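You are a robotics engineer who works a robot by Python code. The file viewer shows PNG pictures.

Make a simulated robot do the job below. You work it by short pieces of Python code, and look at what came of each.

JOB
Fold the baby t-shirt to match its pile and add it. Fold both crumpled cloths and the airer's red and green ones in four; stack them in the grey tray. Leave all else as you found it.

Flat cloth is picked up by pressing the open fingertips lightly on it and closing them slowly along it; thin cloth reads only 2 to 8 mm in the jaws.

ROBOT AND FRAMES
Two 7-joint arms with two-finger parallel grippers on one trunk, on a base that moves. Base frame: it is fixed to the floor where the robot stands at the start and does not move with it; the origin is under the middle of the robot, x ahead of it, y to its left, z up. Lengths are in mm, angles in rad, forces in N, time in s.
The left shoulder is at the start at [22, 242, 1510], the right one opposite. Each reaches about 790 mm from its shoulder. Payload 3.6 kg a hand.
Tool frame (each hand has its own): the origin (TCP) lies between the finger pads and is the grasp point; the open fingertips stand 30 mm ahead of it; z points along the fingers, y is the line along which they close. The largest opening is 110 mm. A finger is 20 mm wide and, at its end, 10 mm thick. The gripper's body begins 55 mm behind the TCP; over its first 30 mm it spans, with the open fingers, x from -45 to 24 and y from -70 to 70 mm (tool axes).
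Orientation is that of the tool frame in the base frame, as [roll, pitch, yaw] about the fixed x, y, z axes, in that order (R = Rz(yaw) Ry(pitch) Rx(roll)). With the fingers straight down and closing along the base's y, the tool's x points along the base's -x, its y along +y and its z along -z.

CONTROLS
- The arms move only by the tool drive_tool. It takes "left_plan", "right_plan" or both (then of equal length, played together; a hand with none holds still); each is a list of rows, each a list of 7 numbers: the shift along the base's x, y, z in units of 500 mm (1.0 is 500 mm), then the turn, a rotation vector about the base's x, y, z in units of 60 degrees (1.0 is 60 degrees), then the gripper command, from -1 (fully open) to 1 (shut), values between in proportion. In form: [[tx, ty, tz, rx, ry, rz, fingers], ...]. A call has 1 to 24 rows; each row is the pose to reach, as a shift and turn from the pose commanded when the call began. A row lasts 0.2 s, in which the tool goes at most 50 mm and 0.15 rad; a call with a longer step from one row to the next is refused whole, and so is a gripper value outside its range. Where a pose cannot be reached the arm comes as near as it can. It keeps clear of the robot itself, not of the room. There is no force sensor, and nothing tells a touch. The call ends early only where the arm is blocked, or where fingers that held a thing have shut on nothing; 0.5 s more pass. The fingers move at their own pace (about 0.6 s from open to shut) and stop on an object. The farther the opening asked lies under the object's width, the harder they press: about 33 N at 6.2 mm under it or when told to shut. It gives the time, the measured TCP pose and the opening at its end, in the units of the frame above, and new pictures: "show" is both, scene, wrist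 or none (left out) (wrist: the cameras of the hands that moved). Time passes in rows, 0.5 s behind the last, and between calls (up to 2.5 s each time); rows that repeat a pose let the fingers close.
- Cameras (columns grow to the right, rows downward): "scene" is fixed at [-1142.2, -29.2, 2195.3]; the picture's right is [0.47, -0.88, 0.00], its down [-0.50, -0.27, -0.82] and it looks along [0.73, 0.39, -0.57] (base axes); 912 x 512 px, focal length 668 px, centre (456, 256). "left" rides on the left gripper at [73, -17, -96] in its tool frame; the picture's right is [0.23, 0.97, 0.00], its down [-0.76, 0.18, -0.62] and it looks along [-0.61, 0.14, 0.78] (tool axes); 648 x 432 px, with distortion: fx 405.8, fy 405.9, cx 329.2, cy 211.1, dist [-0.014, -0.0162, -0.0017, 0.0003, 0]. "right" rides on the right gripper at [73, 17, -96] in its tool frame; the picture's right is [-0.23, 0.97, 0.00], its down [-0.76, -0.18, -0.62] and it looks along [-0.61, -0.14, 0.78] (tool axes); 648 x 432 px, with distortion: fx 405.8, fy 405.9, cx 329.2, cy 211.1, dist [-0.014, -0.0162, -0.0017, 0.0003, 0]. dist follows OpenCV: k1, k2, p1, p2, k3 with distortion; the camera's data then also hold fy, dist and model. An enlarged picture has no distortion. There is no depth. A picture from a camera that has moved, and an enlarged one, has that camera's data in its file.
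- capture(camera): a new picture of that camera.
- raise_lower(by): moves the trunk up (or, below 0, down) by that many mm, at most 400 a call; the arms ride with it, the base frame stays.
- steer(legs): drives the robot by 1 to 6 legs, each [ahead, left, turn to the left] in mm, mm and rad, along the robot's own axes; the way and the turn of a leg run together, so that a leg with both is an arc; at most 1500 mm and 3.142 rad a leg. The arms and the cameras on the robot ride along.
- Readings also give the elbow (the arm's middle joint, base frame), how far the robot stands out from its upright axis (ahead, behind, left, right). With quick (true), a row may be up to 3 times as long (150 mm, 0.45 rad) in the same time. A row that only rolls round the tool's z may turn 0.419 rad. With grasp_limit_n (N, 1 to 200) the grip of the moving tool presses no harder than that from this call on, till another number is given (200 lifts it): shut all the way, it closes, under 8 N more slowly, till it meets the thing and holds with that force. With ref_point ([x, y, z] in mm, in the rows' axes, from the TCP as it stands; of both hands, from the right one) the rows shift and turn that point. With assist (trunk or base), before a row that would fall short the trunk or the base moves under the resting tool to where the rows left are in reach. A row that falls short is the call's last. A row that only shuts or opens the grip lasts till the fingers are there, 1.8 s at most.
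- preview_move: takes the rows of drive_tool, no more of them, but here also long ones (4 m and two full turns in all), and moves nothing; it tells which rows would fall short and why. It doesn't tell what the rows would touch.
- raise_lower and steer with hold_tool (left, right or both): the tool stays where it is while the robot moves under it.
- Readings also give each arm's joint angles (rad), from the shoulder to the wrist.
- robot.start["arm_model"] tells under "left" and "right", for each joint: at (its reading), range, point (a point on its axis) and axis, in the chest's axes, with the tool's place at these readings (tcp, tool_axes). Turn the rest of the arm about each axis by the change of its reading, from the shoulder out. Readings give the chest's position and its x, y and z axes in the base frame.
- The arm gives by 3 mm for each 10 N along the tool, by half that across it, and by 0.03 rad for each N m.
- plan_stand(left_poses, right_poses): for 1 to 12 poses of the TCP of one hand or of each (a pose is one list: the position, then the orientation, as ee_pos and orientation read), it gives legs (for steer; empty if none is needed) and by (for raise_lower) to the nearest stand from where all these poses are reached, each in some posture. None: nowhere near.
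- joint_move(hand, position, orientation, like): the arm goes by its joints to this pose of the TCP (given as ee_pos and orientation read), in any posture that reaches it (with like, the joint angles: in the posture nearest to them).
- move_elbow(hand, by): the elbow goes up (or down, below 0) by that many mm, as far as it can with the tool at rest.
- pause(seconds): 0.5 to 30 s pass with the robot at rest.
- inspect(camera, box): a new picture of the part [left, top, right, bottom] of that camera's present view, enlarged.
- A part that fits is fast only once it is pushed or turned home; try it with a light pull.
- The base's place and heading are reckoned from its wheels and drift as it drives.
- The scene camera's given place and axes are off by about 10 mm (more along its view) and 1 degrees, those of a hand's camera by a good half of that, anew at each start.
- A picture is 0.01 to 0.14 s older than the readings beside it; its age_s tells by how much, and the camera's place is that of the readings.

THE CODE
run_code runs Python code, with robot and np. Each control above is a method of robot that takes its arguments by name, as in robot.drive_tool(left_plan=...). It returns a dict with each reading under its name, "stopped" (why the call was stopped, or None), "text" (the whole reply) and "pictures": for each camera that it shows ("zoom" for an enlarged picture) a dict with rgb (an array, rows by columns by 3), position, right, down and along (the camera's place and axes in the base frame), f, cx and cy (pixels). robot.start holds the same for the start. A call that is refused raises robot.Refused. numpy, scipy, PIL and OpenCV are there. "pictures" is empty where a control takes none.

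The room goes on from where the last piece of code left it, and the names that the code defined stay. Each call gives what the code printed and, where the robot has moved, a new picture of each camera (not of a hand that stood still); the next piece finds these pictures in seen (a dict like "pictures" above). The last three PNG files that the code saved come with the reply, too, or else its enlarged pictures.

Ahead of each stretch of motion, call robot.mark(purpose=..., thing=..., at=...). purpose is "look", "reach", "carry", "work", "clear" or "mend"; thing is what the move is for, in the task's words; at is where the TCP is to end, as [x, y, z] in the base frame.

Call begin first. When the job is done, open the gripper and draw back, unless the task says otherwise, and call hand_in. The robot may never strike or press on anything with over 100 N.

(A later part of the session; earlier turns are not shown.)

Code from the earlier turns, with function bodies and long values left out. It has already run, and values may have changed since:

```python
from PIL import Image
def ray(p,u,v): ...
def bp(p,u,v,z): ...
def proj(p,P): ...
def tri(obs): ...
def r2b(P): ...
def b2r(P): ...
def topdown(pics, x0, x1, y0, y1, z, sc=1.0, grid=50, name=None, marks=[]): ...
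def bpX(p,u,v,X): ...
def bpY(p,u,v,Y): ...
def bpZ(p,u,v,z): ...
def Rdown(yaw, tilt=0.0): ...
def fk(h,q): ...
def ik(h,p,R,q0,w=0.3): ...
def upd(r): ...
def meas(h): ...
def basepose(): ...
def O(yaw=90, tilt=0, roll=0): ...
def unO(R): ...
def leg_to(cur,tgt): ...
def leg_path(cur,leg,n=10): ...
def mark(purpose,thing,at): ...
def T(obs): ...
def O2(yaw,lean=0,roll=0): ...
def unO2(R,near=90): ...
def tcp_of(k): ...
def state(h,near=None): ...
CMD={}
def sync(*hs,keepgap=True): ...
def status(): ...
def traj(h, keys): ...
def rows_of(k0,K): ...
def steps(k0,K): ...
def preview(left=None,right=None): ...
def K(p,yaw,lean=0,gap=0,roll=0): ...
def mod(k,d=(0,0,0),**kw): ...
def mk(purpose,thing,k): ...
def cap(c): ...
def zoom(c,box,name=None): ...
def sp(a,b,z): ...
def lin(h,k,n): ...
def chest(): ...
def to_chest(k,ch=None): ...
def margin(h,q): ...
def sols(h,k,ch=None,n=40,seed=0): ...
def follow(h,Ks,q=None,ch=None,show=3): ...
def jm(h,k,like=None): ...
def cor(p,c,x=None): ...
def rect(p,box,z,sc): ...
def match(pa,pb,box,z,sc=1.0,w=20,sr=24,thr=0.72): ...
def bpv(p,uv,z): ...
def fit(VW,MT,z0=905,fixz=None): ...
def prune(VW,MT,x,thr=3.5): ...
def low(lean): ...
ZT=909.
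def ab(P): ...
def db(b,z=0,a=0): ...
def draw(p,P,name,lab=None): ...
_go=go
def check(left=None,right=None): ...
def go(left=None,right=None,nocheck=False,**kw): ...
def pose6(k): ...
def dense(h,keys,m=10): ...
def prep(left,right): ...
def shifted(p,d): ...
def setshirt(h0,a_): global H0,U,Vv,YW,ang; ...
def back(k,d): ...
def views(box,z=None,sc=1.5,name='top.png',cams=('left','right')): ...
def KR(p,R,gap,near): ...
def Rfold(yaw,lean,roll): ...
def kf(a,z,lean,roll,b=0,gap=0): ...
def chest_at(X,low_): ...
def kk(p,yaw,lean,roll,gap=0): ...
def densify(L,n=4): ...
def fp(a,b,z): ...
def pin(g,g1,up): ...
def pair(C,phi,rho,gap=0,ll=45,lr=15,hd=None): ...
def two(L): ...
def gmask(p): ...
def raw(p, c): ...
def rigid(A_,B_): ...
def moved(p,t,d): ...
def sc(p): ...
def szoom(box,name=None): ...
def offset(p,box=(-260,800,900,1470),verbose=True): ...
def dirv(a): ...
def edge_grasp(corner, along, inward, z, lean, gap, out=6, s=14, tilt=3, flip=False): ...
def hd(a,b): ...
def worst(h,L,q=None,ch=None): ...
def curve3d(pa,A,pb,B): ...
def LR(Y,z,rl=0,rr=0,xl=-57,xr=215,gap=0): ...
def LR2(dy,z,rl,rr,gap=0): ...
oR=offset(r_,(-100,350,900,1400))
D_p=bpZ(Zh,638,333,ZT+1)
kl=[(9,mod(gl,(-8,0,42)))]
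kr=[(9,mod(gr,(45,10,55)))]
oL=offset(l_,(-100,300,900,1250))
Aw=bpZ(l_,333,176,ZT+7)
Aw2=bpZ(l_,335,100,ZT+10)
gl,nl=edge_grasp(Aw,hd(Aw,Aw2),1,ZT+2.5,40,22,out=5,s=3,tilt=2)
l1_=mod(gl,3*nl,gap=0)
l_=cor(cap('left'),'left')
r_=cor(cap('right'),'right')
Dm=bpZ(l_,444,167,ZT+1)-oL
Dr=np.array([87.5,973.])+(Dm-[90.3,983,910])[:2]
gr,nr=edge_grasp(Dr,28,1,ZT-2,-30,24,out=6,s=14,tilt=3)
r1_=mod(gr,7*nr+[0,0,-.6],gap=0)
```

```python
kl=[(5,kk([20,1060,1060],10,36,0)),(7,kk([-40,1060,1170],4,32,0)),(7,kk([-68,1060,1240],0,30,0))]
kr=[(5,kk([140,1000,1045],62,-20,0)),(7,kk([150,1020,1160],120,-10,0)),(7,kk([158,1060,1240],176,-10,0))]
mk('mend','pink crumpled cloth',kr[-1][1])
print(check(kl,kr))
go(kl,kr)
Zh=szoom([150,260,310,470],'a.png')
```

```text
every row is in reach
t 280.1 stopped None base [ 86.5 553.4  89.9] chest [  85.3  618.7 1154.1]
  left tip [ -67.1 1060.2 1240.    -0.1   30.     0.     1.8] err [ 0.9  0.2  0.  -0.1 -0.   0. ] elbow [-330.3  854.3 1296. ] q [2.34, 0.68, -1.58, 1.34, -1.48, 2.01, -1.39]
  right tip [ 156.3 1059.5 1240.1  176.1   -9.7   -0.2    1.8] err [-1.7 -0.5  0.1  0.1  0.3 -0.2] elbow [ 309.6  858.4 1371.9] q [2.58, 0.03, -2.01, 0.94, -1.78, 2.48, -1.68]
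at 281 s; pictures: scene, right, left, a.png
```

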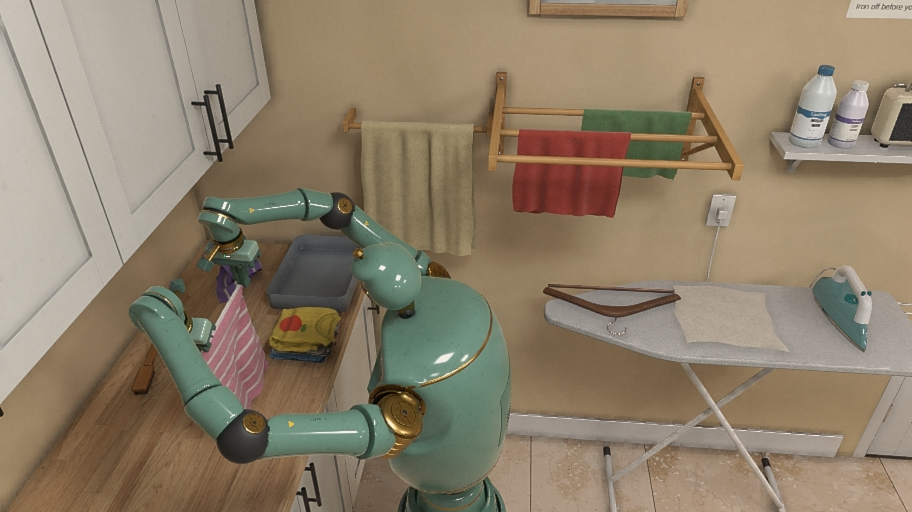

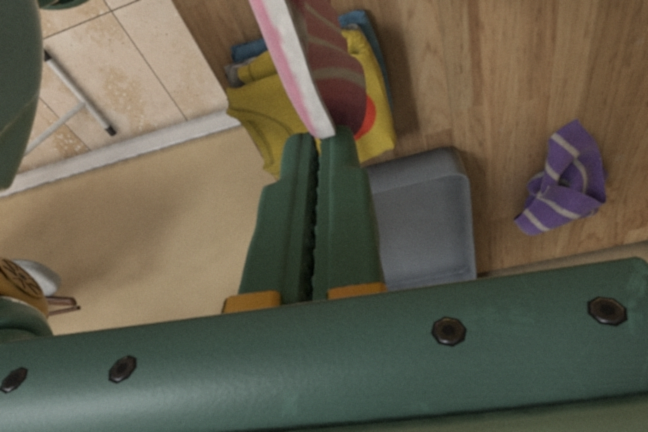

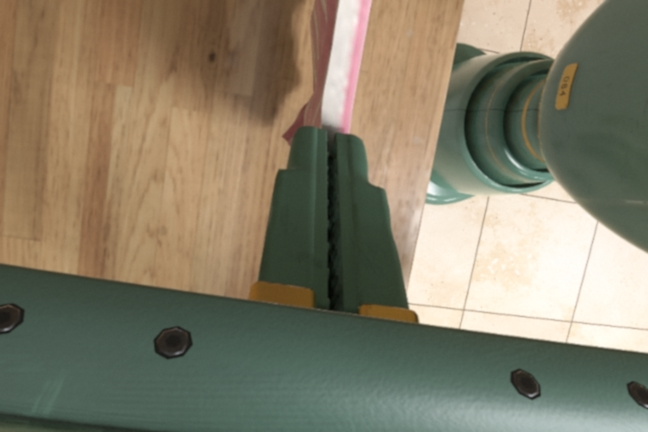

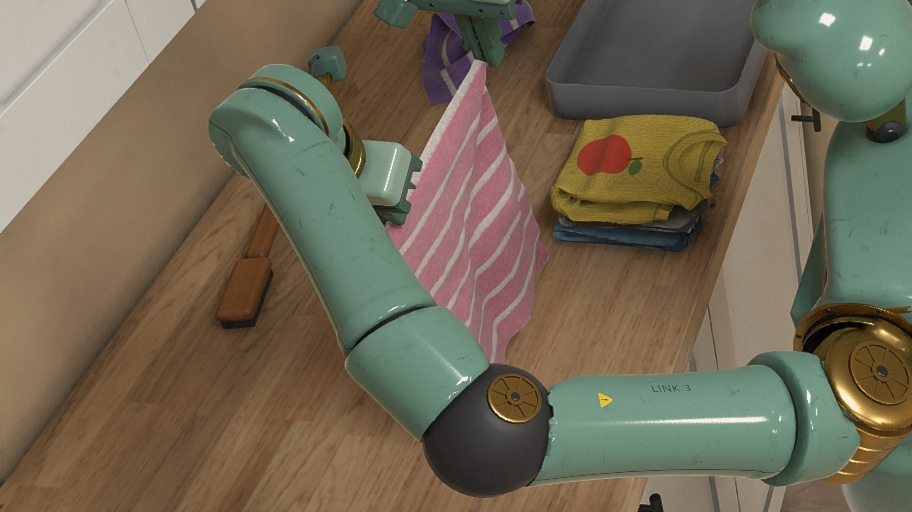

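```python
status()
print(CMD)
import inspect as _i
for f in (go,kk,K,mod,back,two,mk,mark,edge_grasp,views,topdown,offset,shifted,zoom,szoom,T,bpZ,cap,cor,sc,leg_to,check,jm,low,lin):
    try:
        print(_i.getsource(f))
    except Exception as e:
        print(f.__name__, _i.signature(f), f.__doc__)
```

```text
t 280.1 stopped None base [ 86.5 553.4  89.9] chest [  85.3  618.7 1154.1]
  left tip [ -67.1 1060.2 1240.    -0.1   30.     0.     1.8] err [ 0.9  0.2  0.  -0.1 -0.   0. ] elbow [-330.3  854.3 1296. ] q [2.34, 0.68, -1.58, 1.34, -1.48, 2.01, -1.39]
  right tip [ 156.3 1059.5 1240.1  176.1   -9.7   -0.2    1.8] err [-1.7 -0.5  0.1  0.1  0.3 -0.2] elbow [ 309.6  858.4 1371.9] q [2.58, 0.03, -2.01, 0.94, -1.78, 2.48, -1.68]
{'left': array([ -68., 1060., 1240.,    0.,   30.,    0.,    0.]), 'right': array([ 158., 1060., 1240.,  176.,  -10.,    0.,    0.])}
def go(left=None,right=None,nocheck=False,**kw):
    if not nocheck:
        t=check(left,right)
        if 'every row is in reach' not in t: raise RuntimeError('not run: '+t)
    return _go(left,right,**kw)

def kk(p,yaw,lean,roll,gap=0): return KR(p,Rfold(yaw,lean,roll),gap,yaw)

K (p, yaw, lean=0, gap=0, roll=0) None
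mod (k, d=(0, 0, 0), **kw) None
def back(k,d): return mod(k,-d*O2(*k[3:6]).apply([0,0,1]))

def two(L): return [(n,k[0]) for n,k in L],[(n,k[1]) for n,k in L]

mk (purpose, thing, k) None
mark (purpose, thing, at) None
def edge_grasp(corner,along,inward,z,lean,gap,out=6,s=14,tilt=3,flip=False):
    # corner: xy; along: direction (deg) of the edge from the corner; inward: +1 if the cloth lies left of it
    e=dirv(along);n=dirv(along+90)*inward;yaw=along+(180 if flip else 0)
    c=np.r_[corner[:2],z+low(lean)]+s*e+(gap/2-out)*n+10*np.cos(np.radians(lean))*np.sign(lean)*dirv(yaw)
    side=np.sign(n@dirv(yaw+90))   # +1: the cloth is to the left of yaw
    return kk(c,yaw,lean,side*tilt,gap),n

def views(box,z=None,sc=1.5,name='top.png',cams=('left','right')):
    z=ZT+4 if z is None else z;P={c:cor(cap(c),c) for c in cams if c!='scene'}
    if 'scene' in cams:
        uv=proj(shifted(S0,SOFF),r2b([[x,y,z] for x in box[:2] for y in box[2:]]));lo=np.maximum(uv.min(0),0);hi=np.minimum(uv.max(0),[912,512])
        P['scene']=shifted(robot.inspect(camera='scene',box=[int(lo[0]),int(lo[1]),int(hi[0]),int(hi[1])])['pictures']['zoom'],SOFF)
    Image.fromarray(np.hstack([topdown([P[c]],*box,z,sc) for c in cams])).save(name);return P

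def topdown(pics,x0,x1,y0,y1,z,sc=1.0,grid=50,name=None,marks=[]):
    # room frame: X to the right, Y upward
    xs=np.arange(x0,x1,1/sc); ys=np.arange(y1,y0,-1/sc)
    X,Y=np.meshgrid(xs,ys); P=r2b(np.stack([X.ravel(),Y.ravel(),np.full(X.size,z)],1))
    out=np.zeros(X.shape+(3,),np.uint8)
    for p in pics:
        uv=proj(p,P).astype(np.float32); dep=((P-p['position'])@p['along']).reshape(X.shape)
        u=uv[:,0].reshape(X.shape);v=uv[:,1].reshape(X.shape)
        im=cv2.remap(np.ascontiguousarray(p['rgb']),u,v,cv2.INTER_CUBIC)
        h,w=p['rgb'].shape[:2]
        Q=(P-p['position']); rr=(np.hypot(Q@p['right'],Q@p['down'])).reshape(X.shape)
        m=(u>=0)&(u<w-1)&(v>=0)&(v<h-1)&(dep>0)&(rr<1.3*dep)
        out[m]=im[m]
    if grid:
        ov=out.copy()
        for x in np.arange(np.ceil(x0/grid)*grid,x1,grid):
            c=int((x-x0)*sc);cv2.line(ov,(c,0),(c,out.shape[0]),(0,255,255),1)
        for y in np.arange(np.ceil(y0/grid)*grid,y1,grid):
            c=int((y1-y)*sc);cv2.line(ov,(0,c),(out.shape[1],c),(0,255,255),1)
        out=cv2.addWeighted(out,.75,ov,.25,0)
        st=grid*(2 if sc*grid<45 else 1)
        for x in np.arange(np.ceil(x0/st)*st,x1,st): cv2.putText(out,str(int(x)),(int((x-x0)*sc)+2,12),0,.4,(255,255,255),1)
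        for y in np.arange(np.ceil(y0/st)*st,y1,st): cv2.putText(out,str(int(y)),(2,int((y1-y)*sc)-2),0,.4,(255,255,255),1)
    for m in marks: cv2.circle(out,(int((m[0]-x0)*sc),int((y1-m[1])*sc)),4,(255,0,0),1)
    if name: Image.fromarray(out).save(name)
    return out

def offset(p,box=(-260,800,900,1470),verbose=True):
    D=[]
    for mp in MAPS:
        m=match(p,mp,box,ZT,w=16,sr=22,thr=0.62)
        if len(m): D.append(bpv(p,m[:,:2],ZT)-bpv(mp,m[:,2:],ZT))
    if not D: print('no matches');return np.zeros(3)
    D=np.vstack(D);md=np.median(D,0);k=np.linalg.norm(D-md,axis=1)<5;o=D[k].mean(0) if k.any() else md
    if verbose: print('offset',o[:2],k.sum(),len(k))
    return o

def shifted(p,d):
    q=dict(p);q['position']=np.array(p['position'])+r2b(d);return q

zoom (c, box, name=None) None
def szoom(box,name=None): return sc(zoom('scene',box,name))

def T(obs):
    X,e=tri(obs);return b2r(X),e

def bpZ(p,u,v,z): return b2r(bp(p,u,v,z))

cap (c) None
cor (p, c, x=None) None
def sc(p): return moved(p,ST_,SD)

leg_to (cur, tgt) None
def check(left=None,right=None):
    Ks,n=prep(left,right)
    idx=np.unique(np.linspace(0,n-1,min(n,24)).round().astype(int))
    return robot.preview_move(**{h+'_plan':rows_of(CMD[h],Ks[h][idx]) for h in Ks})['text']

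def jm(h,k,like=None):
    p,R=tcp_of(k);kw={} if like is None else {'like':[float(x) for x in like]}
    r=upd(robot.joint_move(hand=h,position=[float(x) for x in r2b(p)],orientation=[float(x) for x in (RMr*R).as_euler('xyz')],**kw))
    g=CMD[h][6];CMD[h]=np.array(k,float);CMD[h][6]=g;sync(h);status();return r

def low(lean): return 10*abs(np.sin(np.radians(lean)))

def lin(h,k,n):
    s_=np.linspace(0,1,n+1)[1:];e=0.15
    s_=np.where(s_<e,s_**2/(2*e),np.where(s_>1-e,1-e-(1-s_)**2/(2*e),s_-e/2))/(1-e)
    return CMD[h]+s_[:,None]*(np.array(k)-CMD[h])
at 281 s; pictures: none, as the robot has not moved
```

```python
for c in ('left','right','scene'):
    p=cap(c); Image.fromarray(p['rgb']).save(c+'.png')
```

```text
at 281 s; pictures: left.png, right.png, scene.png
```

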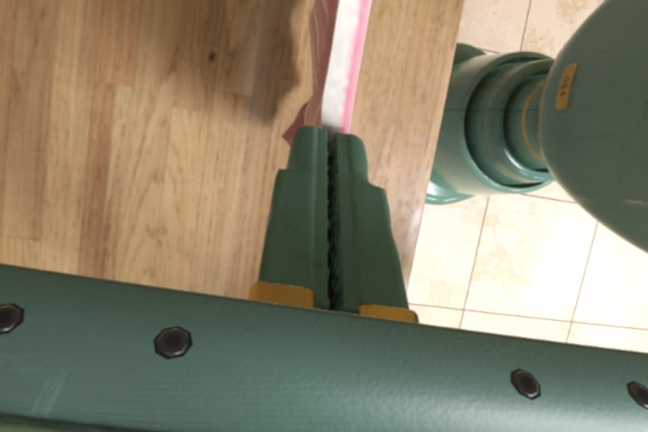

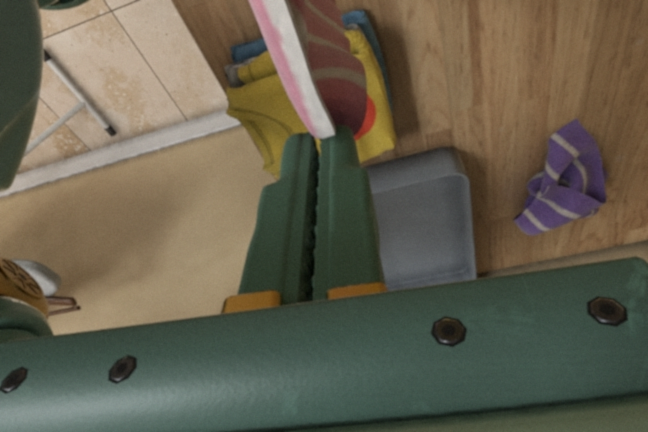

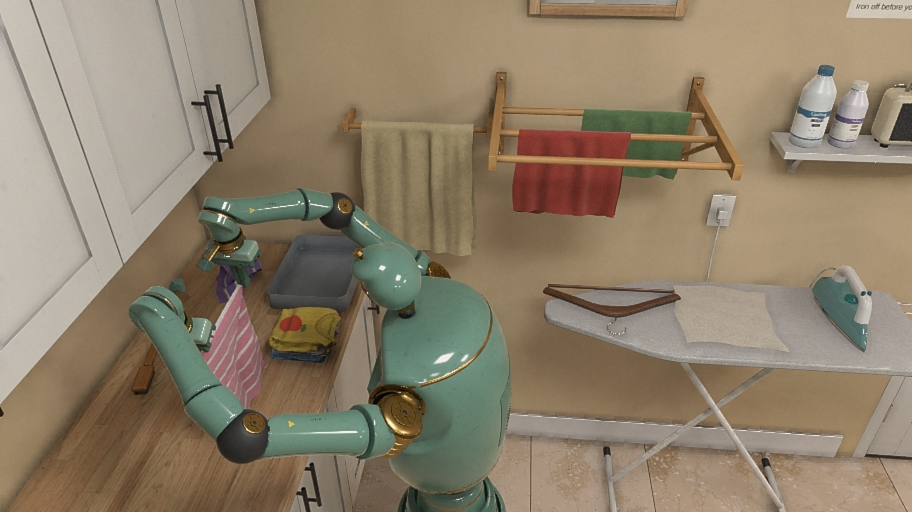

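```python
ZS=szoom([130,230,380,450],'z.png')
print(ZS['rgb'].shape)
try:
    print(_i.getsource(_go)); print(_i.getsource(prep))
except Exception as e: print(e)
print(Rfold(176,-10,-25).as_matrix().round(2), Rfold(0,30,25).as_matrix().round(2))
```

```text
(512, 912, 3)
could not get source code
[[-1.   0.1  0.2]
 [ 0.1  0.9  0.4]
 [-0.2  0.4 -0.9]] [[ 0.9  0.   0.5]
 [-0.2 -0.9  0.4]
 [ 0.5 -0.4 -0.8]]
at 281 s; pictures: z.png
```

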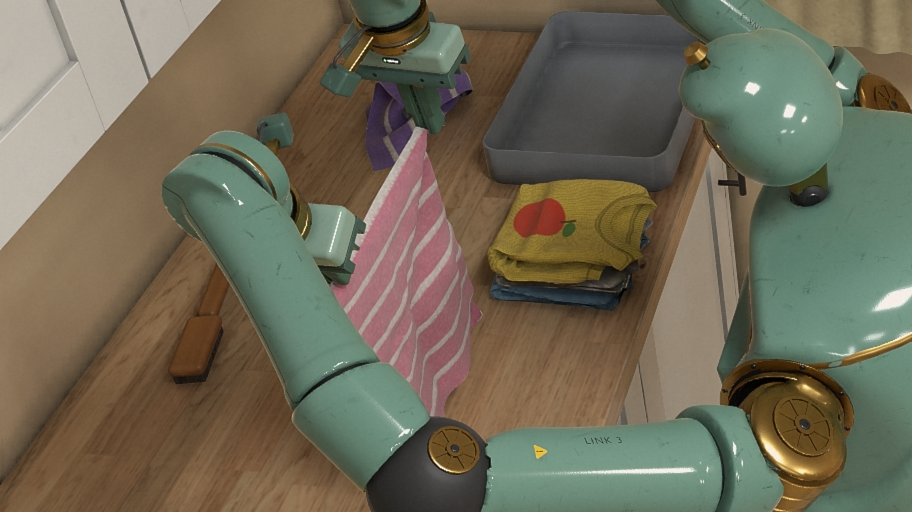

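```python
def PK(Y,z,roll=0,xl=-80,xr=140,gap=0):
    return (kk([xl,Y,ZT+z],0,30,roll,gap),kk([xr,Y,ZT+z],176,-10,-roll,gap))
L_=[(5,PK(972,326)),(2,PK(972,316)),(2,PK(999,292)),(3,PK(1070,221)),(4,PK(1146,147))]
l,r=two(L_)
print(check(l,r))
mark('work','pink cloth',[140,1146,ZT+177])
go(l,r)
P=views((-200,260,900,1250),sc=1.3,cams=('left','right','scene'))
```

```text
every row is in reach
t 285.0 stopped None base [ 86.4 553.4  89.9] chest [  85.4  618.3 1154.1]
  left tip [ -80.1 1145.5 1056.    -0.2   29.8    0.1    1.8] err [-0.1 -0.5 -0.  -0.2 -0.2  0.1] elbow [-327.3  894.2 1207.8] q [1.98, 0.67, -1.64, 1.27, -1.5, 1.67, -1.49]
  right tip [ 139.7 1145.2 1056.1  175.9   -9.8   -0.3    1.8] err [-0.3 -0.8  0.1 -0.1  0.2 -0.3] elbow [ 293.1  929.4 1261.3] q [2.14, -0.02, -1.94, 0.86, -1.85, 2.09, -1.41]
at 286 s; pictures: scene, right, left, top.png
```

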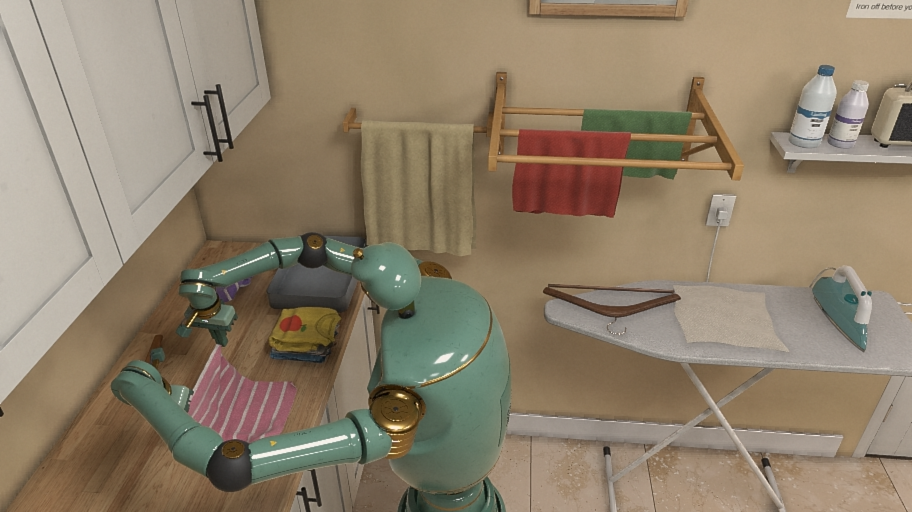

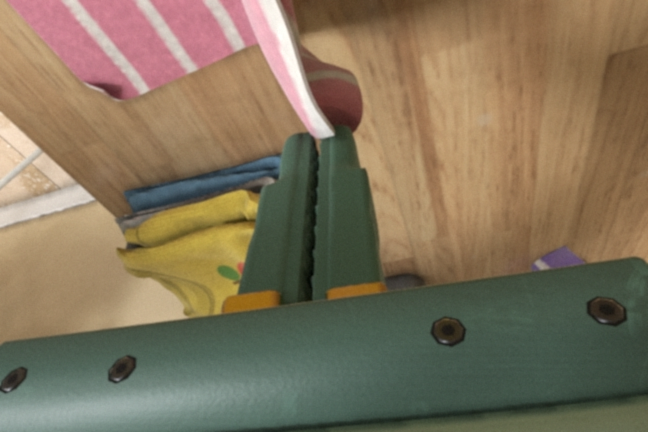

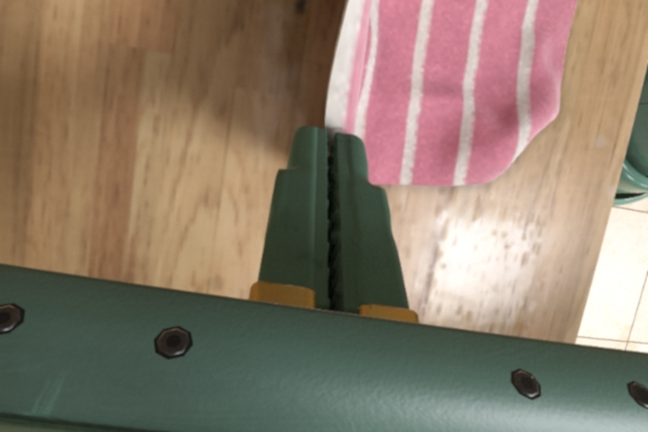

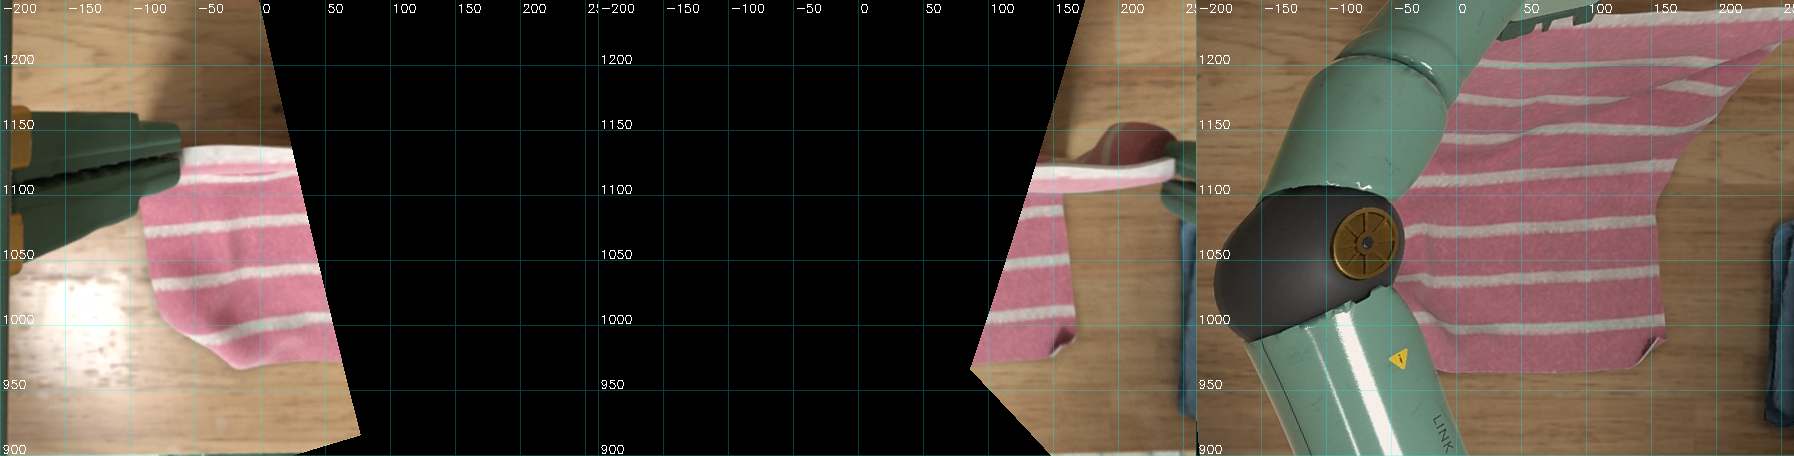

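```python
a=zoom('left',[380,40,620,200],'a.png'); b=zoom('right',[20,10,200,130],'b.png'); c=szoom([200,350,340,450],'c.png')
```

```text
at 286 s; pictures: a.png, b.png, c.png
```

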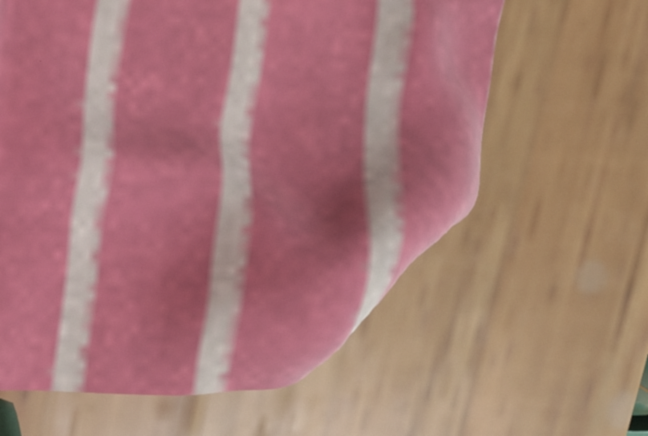

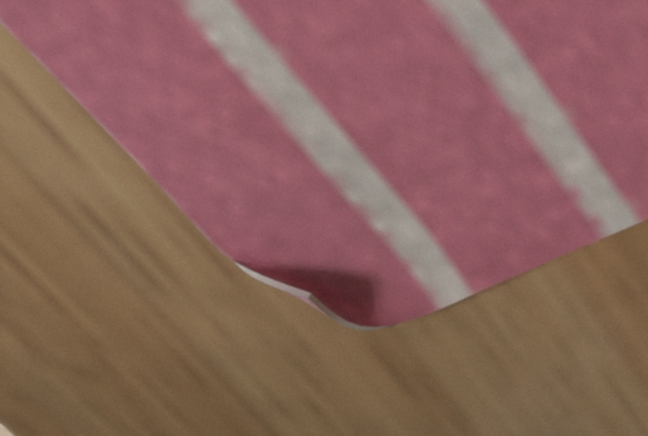

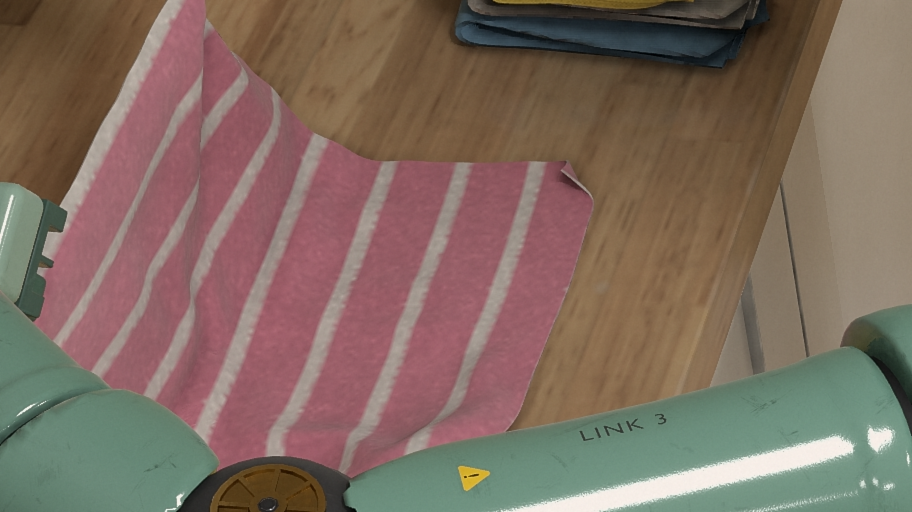

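```python
L_=[(6,PK(1195,175,xl=-68,xr=152))]
l,r=two(L_)
print(check(l,r))
mark('mend','pink cloth',[152,1195,ZT+205])
go(l,r)
P=views((-200,260,900,1250),sc=1.3,cams=('left','right','scene'))
```

```text
right hand would fall short: row 5, 6 (row 5: the arm is stretched; short by 8.0 mm and 0.0 rad; no clear posture reaches the last pose from here; it does with the base 100.0 mm ahead and 0.0 to the left; it does with the tool turned by [0.227, 0.471, 0.07] rad about the base axes; with assist the robot looks for a place from which the rows are in reach)
Traceback (most recent call last):
  File "code115", line 5, in <module>
    go(l,r)
    ~~^^^^^
  File "code33", line 10, in go
    if 'every row is in reach' not in t: raise RuntimeError('not run: '+t)
                                         ^^^^^^^^^^^^^^^^^^^^^^^^^^^^^^^^^
RuntimeError: not run: right hand would fall short: row 5, 6 (row 5: the arm is stretched; short by 8.0 mm and 0.0 rad; no clear posture reaches the last pose from here; it does with the base 100.0 mm ahead and 0.0 to the left; it does with the tool turned by [0.227, 0.471, 0.07] rad about the base axes; with assist the robot looks for a place from which the rows are in reach)
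at 286 s; pictures: scene
```

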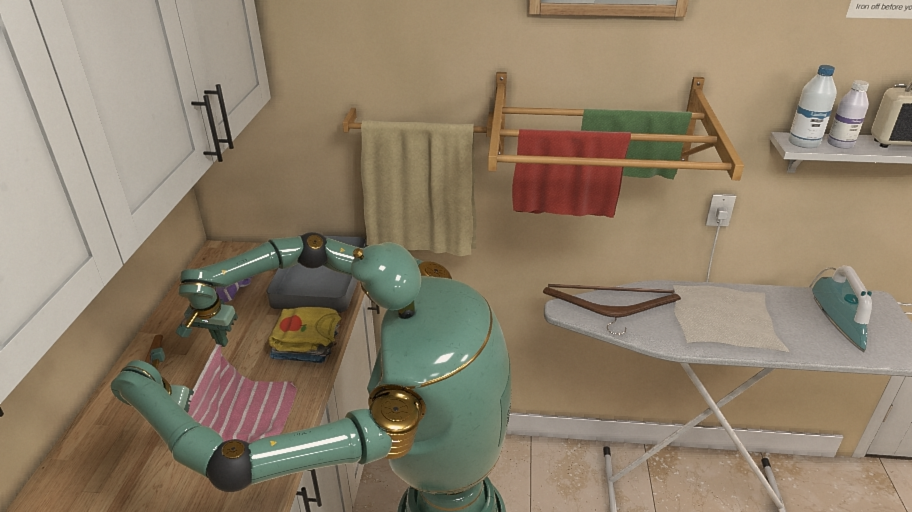

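```python
L_=[(6,PK(1205,168,roll=15,xl=-68,xr=152))]
l,r=two(L_)
print(check(l,r))
mark('mend','pink cloth',[152,1197,ZT+197])
go(l,r)
P=views((-200,260,900,1250),sc=1.3,cams=('left','right','scene'))
```

```text
every row is in reach
t 287.9 stopped None base [ 86.5 553.4  89.9] chest [  85.5  618.9 1154. ]
  left tip [ -67.8 1205.3 1077.1   -8.5   28.7   16.9    1.8] err [ 0.2  0.3  0.1  0.  -0.2 -0.3] elbow [-310.1  904.2 1210. ] q [1.97, 0.61, -1.58, 1.19, -1.57, 1.49, -1.51]
  right tip [ 152.4 1204.5 1075.9  173.3   -9.7  -15.     1.8] err [ 0.4 -0.5 -1.1 -0.1 -0.   0.2] elbow [ 293.9  928.  1264.1] q [2.15, -0.02, -1.93, 0.82, -1.95, 1.89, -1.31]
at 288 s; pictures: scene, right, left, top.png
```

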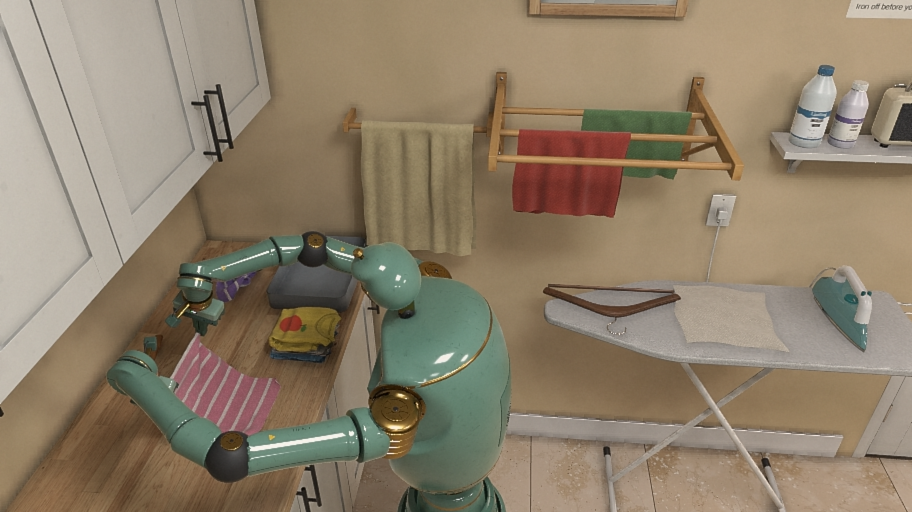

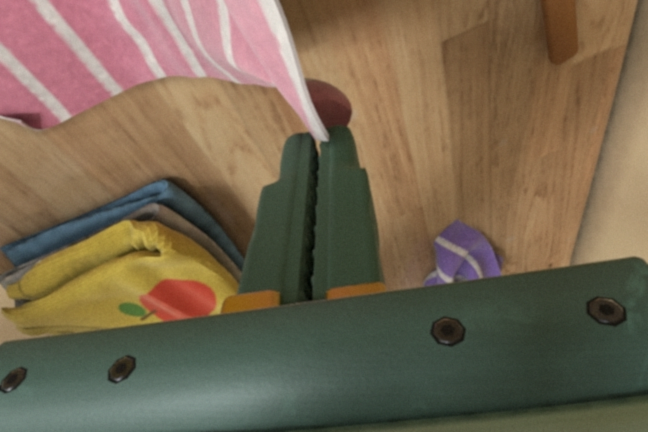

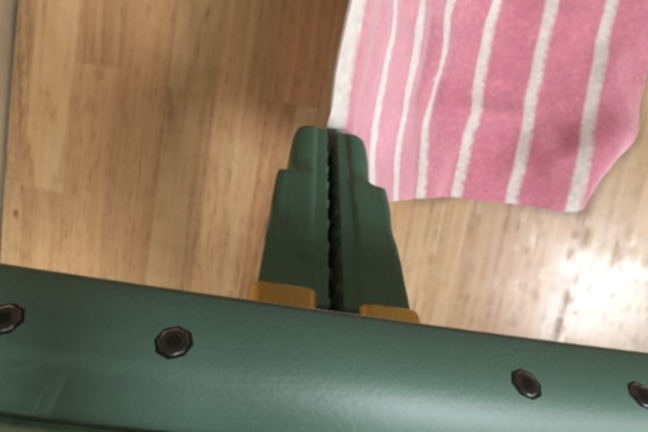

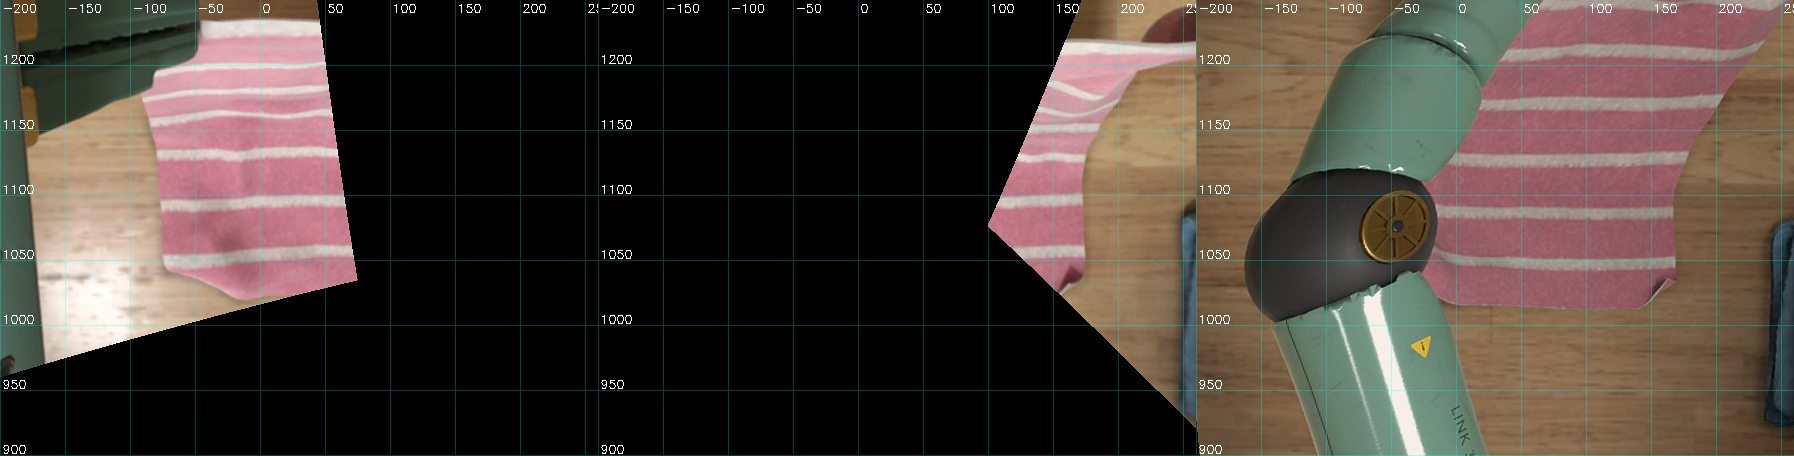

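```python
L_=[(5,PK(1242,168,roll=25,xl=-66,xr=154))]
l,r=two(L_)
print(check(l,r))
mark('mend','pink cloth',[154,1230,ZT+195])
go(l,r)
P=views((-200,260,950,1300),sc=1.3,cams=('left','right','scene'))
```

```text
every row is in reach
t 289.4 stopped None base [ 86.5 553.4  89.9] chest [  85.4  618.8 1154. ]
  left tip [ -65.3 1242.6 1077.6  -13.5   27.2   28.3    1.8] err [ 0.7  0.6  0.6  0.2  0.3 -0. ] elbow [-307.2  908.5 1199. ] q [1.93, 0.59, -1.55, 1.17, -1.61, 1.31, -1.51]
  right tip [ 154.5 1241.8 1076.6  171.7   -8.8  -25.5    1.8] err [ 0.5 -0.2 -0.4 -0.   0.2 -0.1] elbow [ 297.1  931.1 1258. ] q [2.13, -0.01, -1.92, 0.85, -2.03, 1.72, -1.17]
at 290 s; pictures: scene, right, left, top.png
```

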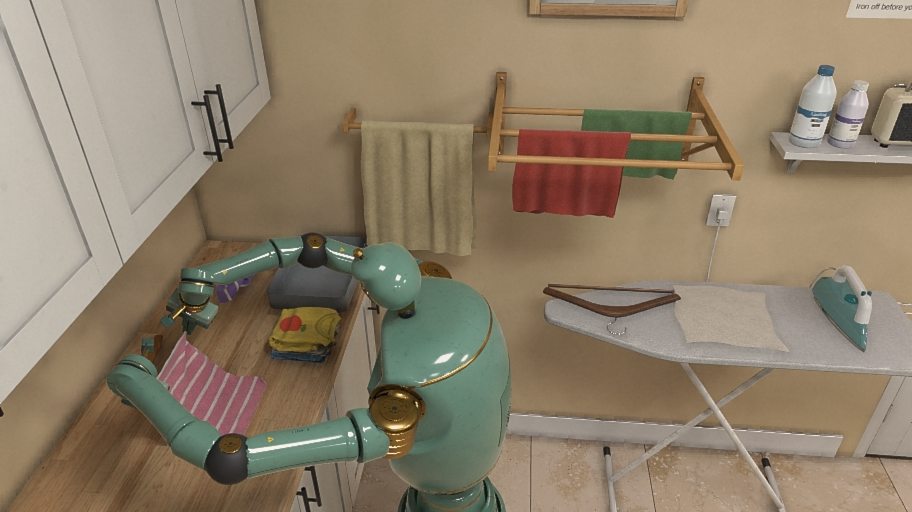

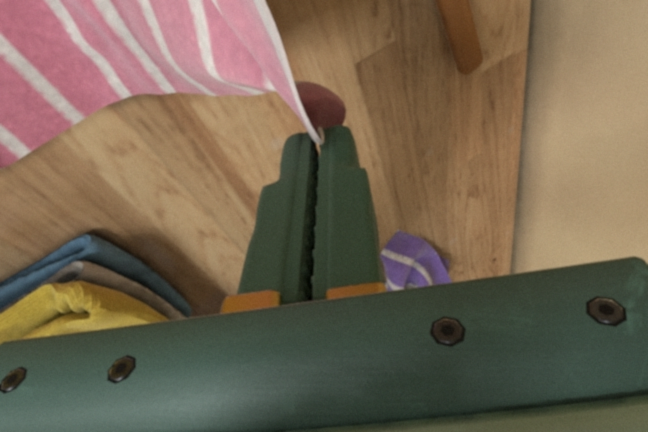

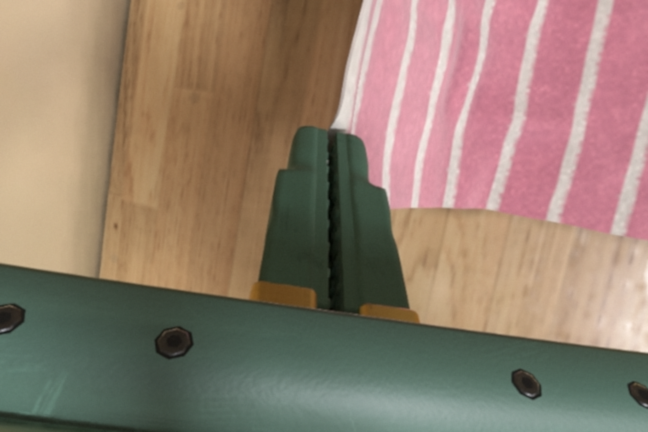

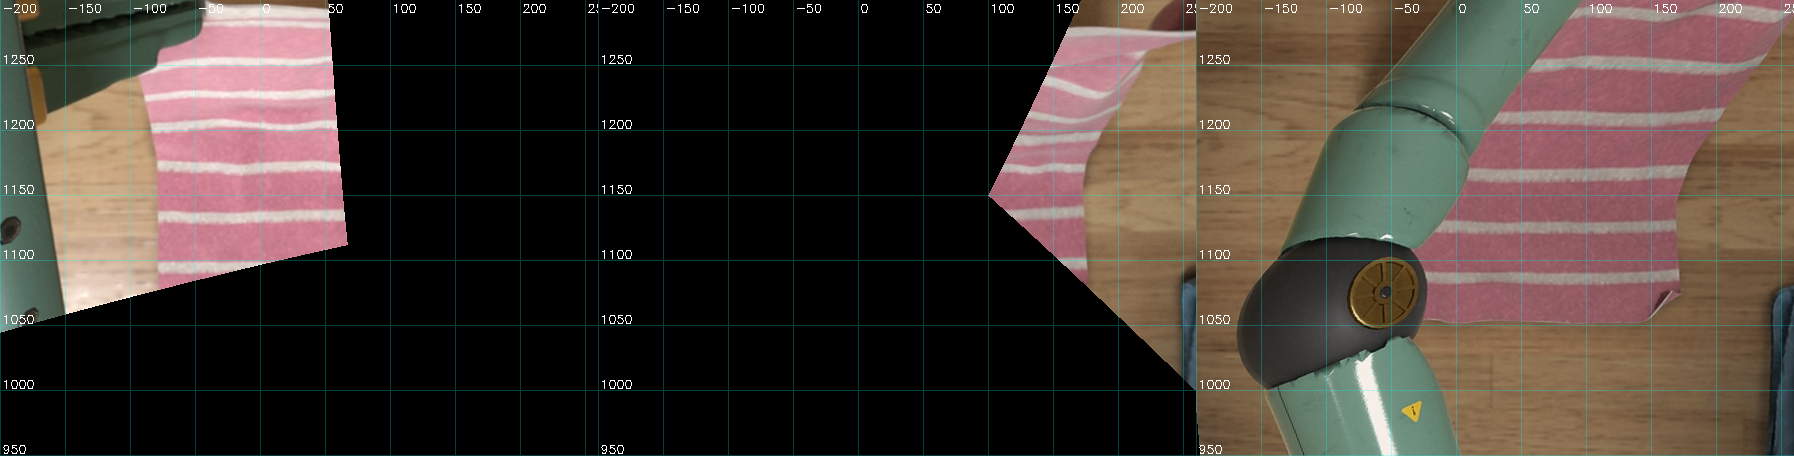

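```python
L_=[(3,PK(1205,146,roll=22,xl=-64,xr=156)),(4,PK(1140,84,roll=24,xl=-64,xr=156)),(4,PK(1092,34,roll=27,xl=-64,xr=156))]
l,r=two(L_)
print(check(l,r))
mark('work','pink cloth',[156,1080,ZT+60])
go(l,r)
P=views((-200,260,950,1300),sc=1.3,cams=('left','right','scene'))
```

```text
every row is in reach
t 292.7 stopped None base [ 86.5 553.4  89.9] chest [  85.4  619.3 1152.5]
  left tip [ -63.4 1092.1  943.2  -14.6   26.4   30.3    1.8] err [ 0.6  0.1  0.2  0.1 -0.  -0.2] elbow [-403.   831.8 1143. ] q [1.74, 1.0, -1.67, 2.02, -1.98, 0.93, -0.87]
  right tip [ 156.3 1091.1  942.5  171.4   -8.6  -27.3    1.8] err [ 0.3 -0.9 -0.5  0.   0.3  0. ] elbow [ 380.9  936.6 1227. ] q [2.04, 0.26, -1.94, 1.81, -2.35, 1.7, -0.39]
at 293 s; pictures: scene, right, left, top.png
```

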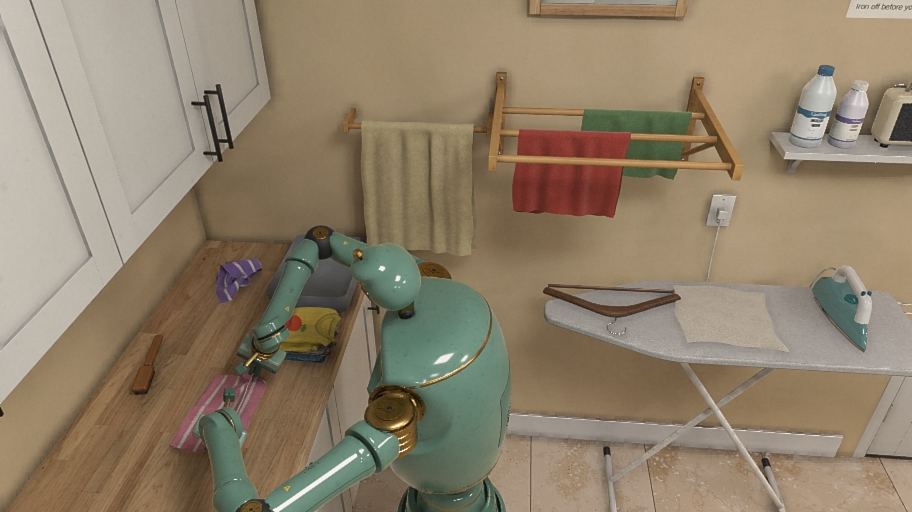

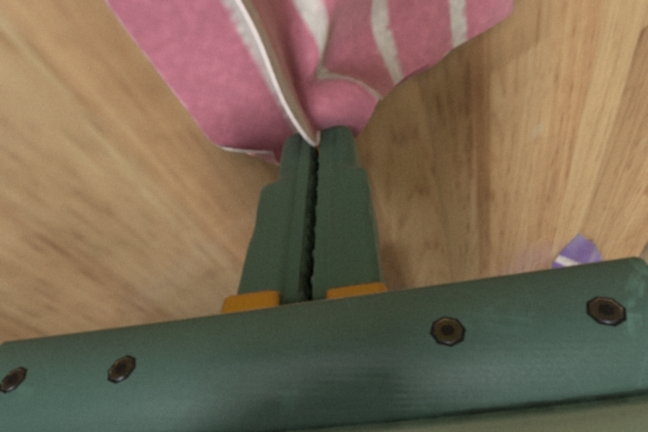

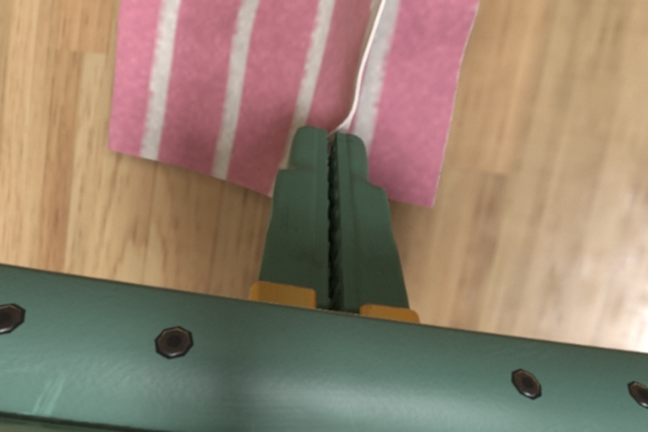

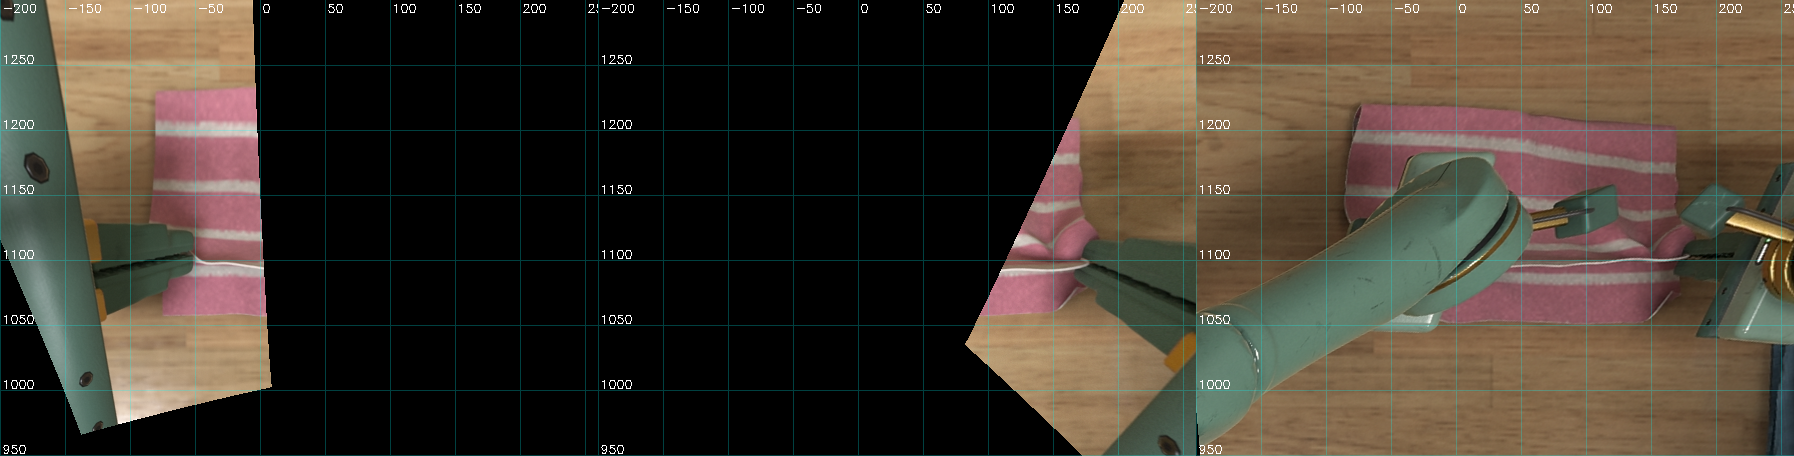

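```python
a=zoom('left',[240,40,450,180],'a.png'); b=zoom('right',[210,40,420,180],'b.png'); c=szoom([190,345,300,435],'c.png')
```

```text
at 293 s; pictures: a.png, b.png, c.png
```

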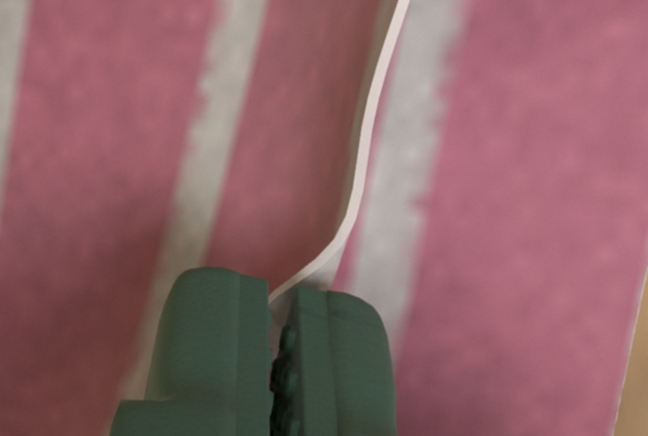

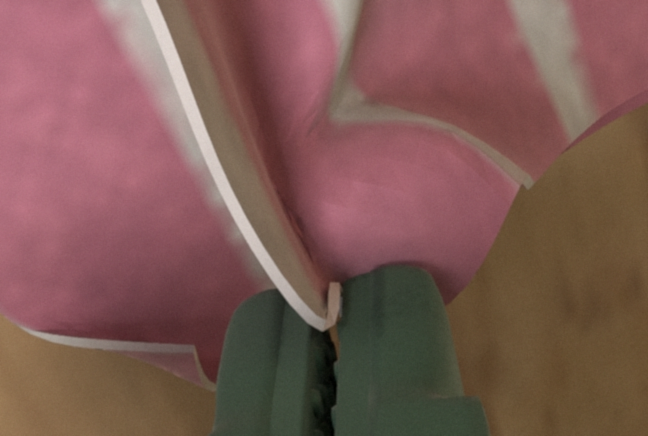

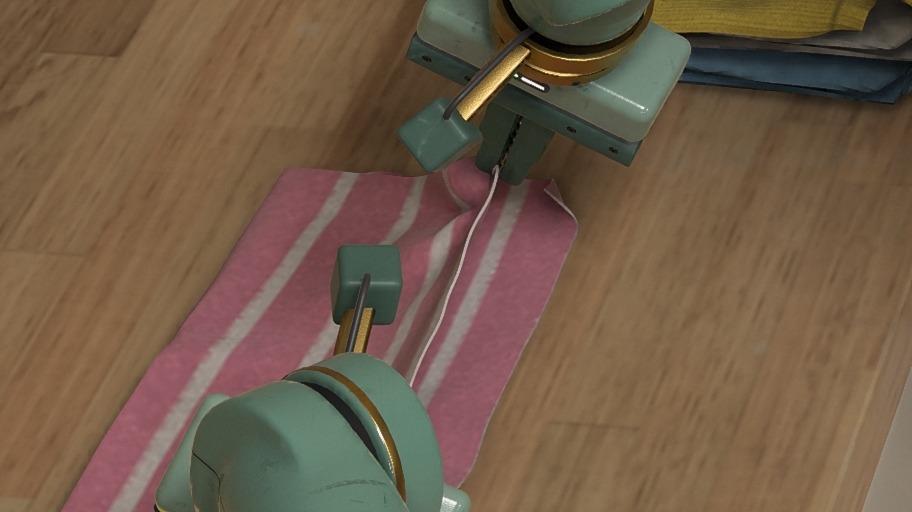

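```python
l=[(4,kk([-62,1063,ZT+12],0,30,29,0))]; r=[(4,kk([160,1058,ZT+13],176,-10,-30,0))]
print(check(l,r))
mark('work','pink cloth',[156,1045,ZT+38])
go(l,r)
P=views((-200,260,950,1300),sc=1.3,cams=('left','right','scene'))
```

```text
every row is in reach
t 294.1 stopped None base [ 86.5 553.4  89.9] chest [  85.3  619.3 1152.5]
  left tip [ -61.6 1062.5  921.9  -15.7   26.1   32.5    1.8] err [ 0.4 -0.5  0.9 -0.1  0.1 -0.1] elbow [-412.9  816.5 1131.9] q [1.67, 1.06, -1.69, 2.15, -2.15, 0.87, -0.73]
  right tip [ 160.3 1057.2  921.2  171.1   -8.4  -30.5    1.8] err [ 0.3 -0.8 -0.8  0.1  0.2 -0.1] elbow [ 382.7  938.1 1222. ] q [2.03, 0.26, -1.99, 1.98, -2.47, 1.73, -0.22]
at 294 s; pictures: scene, right, left, top.png
```

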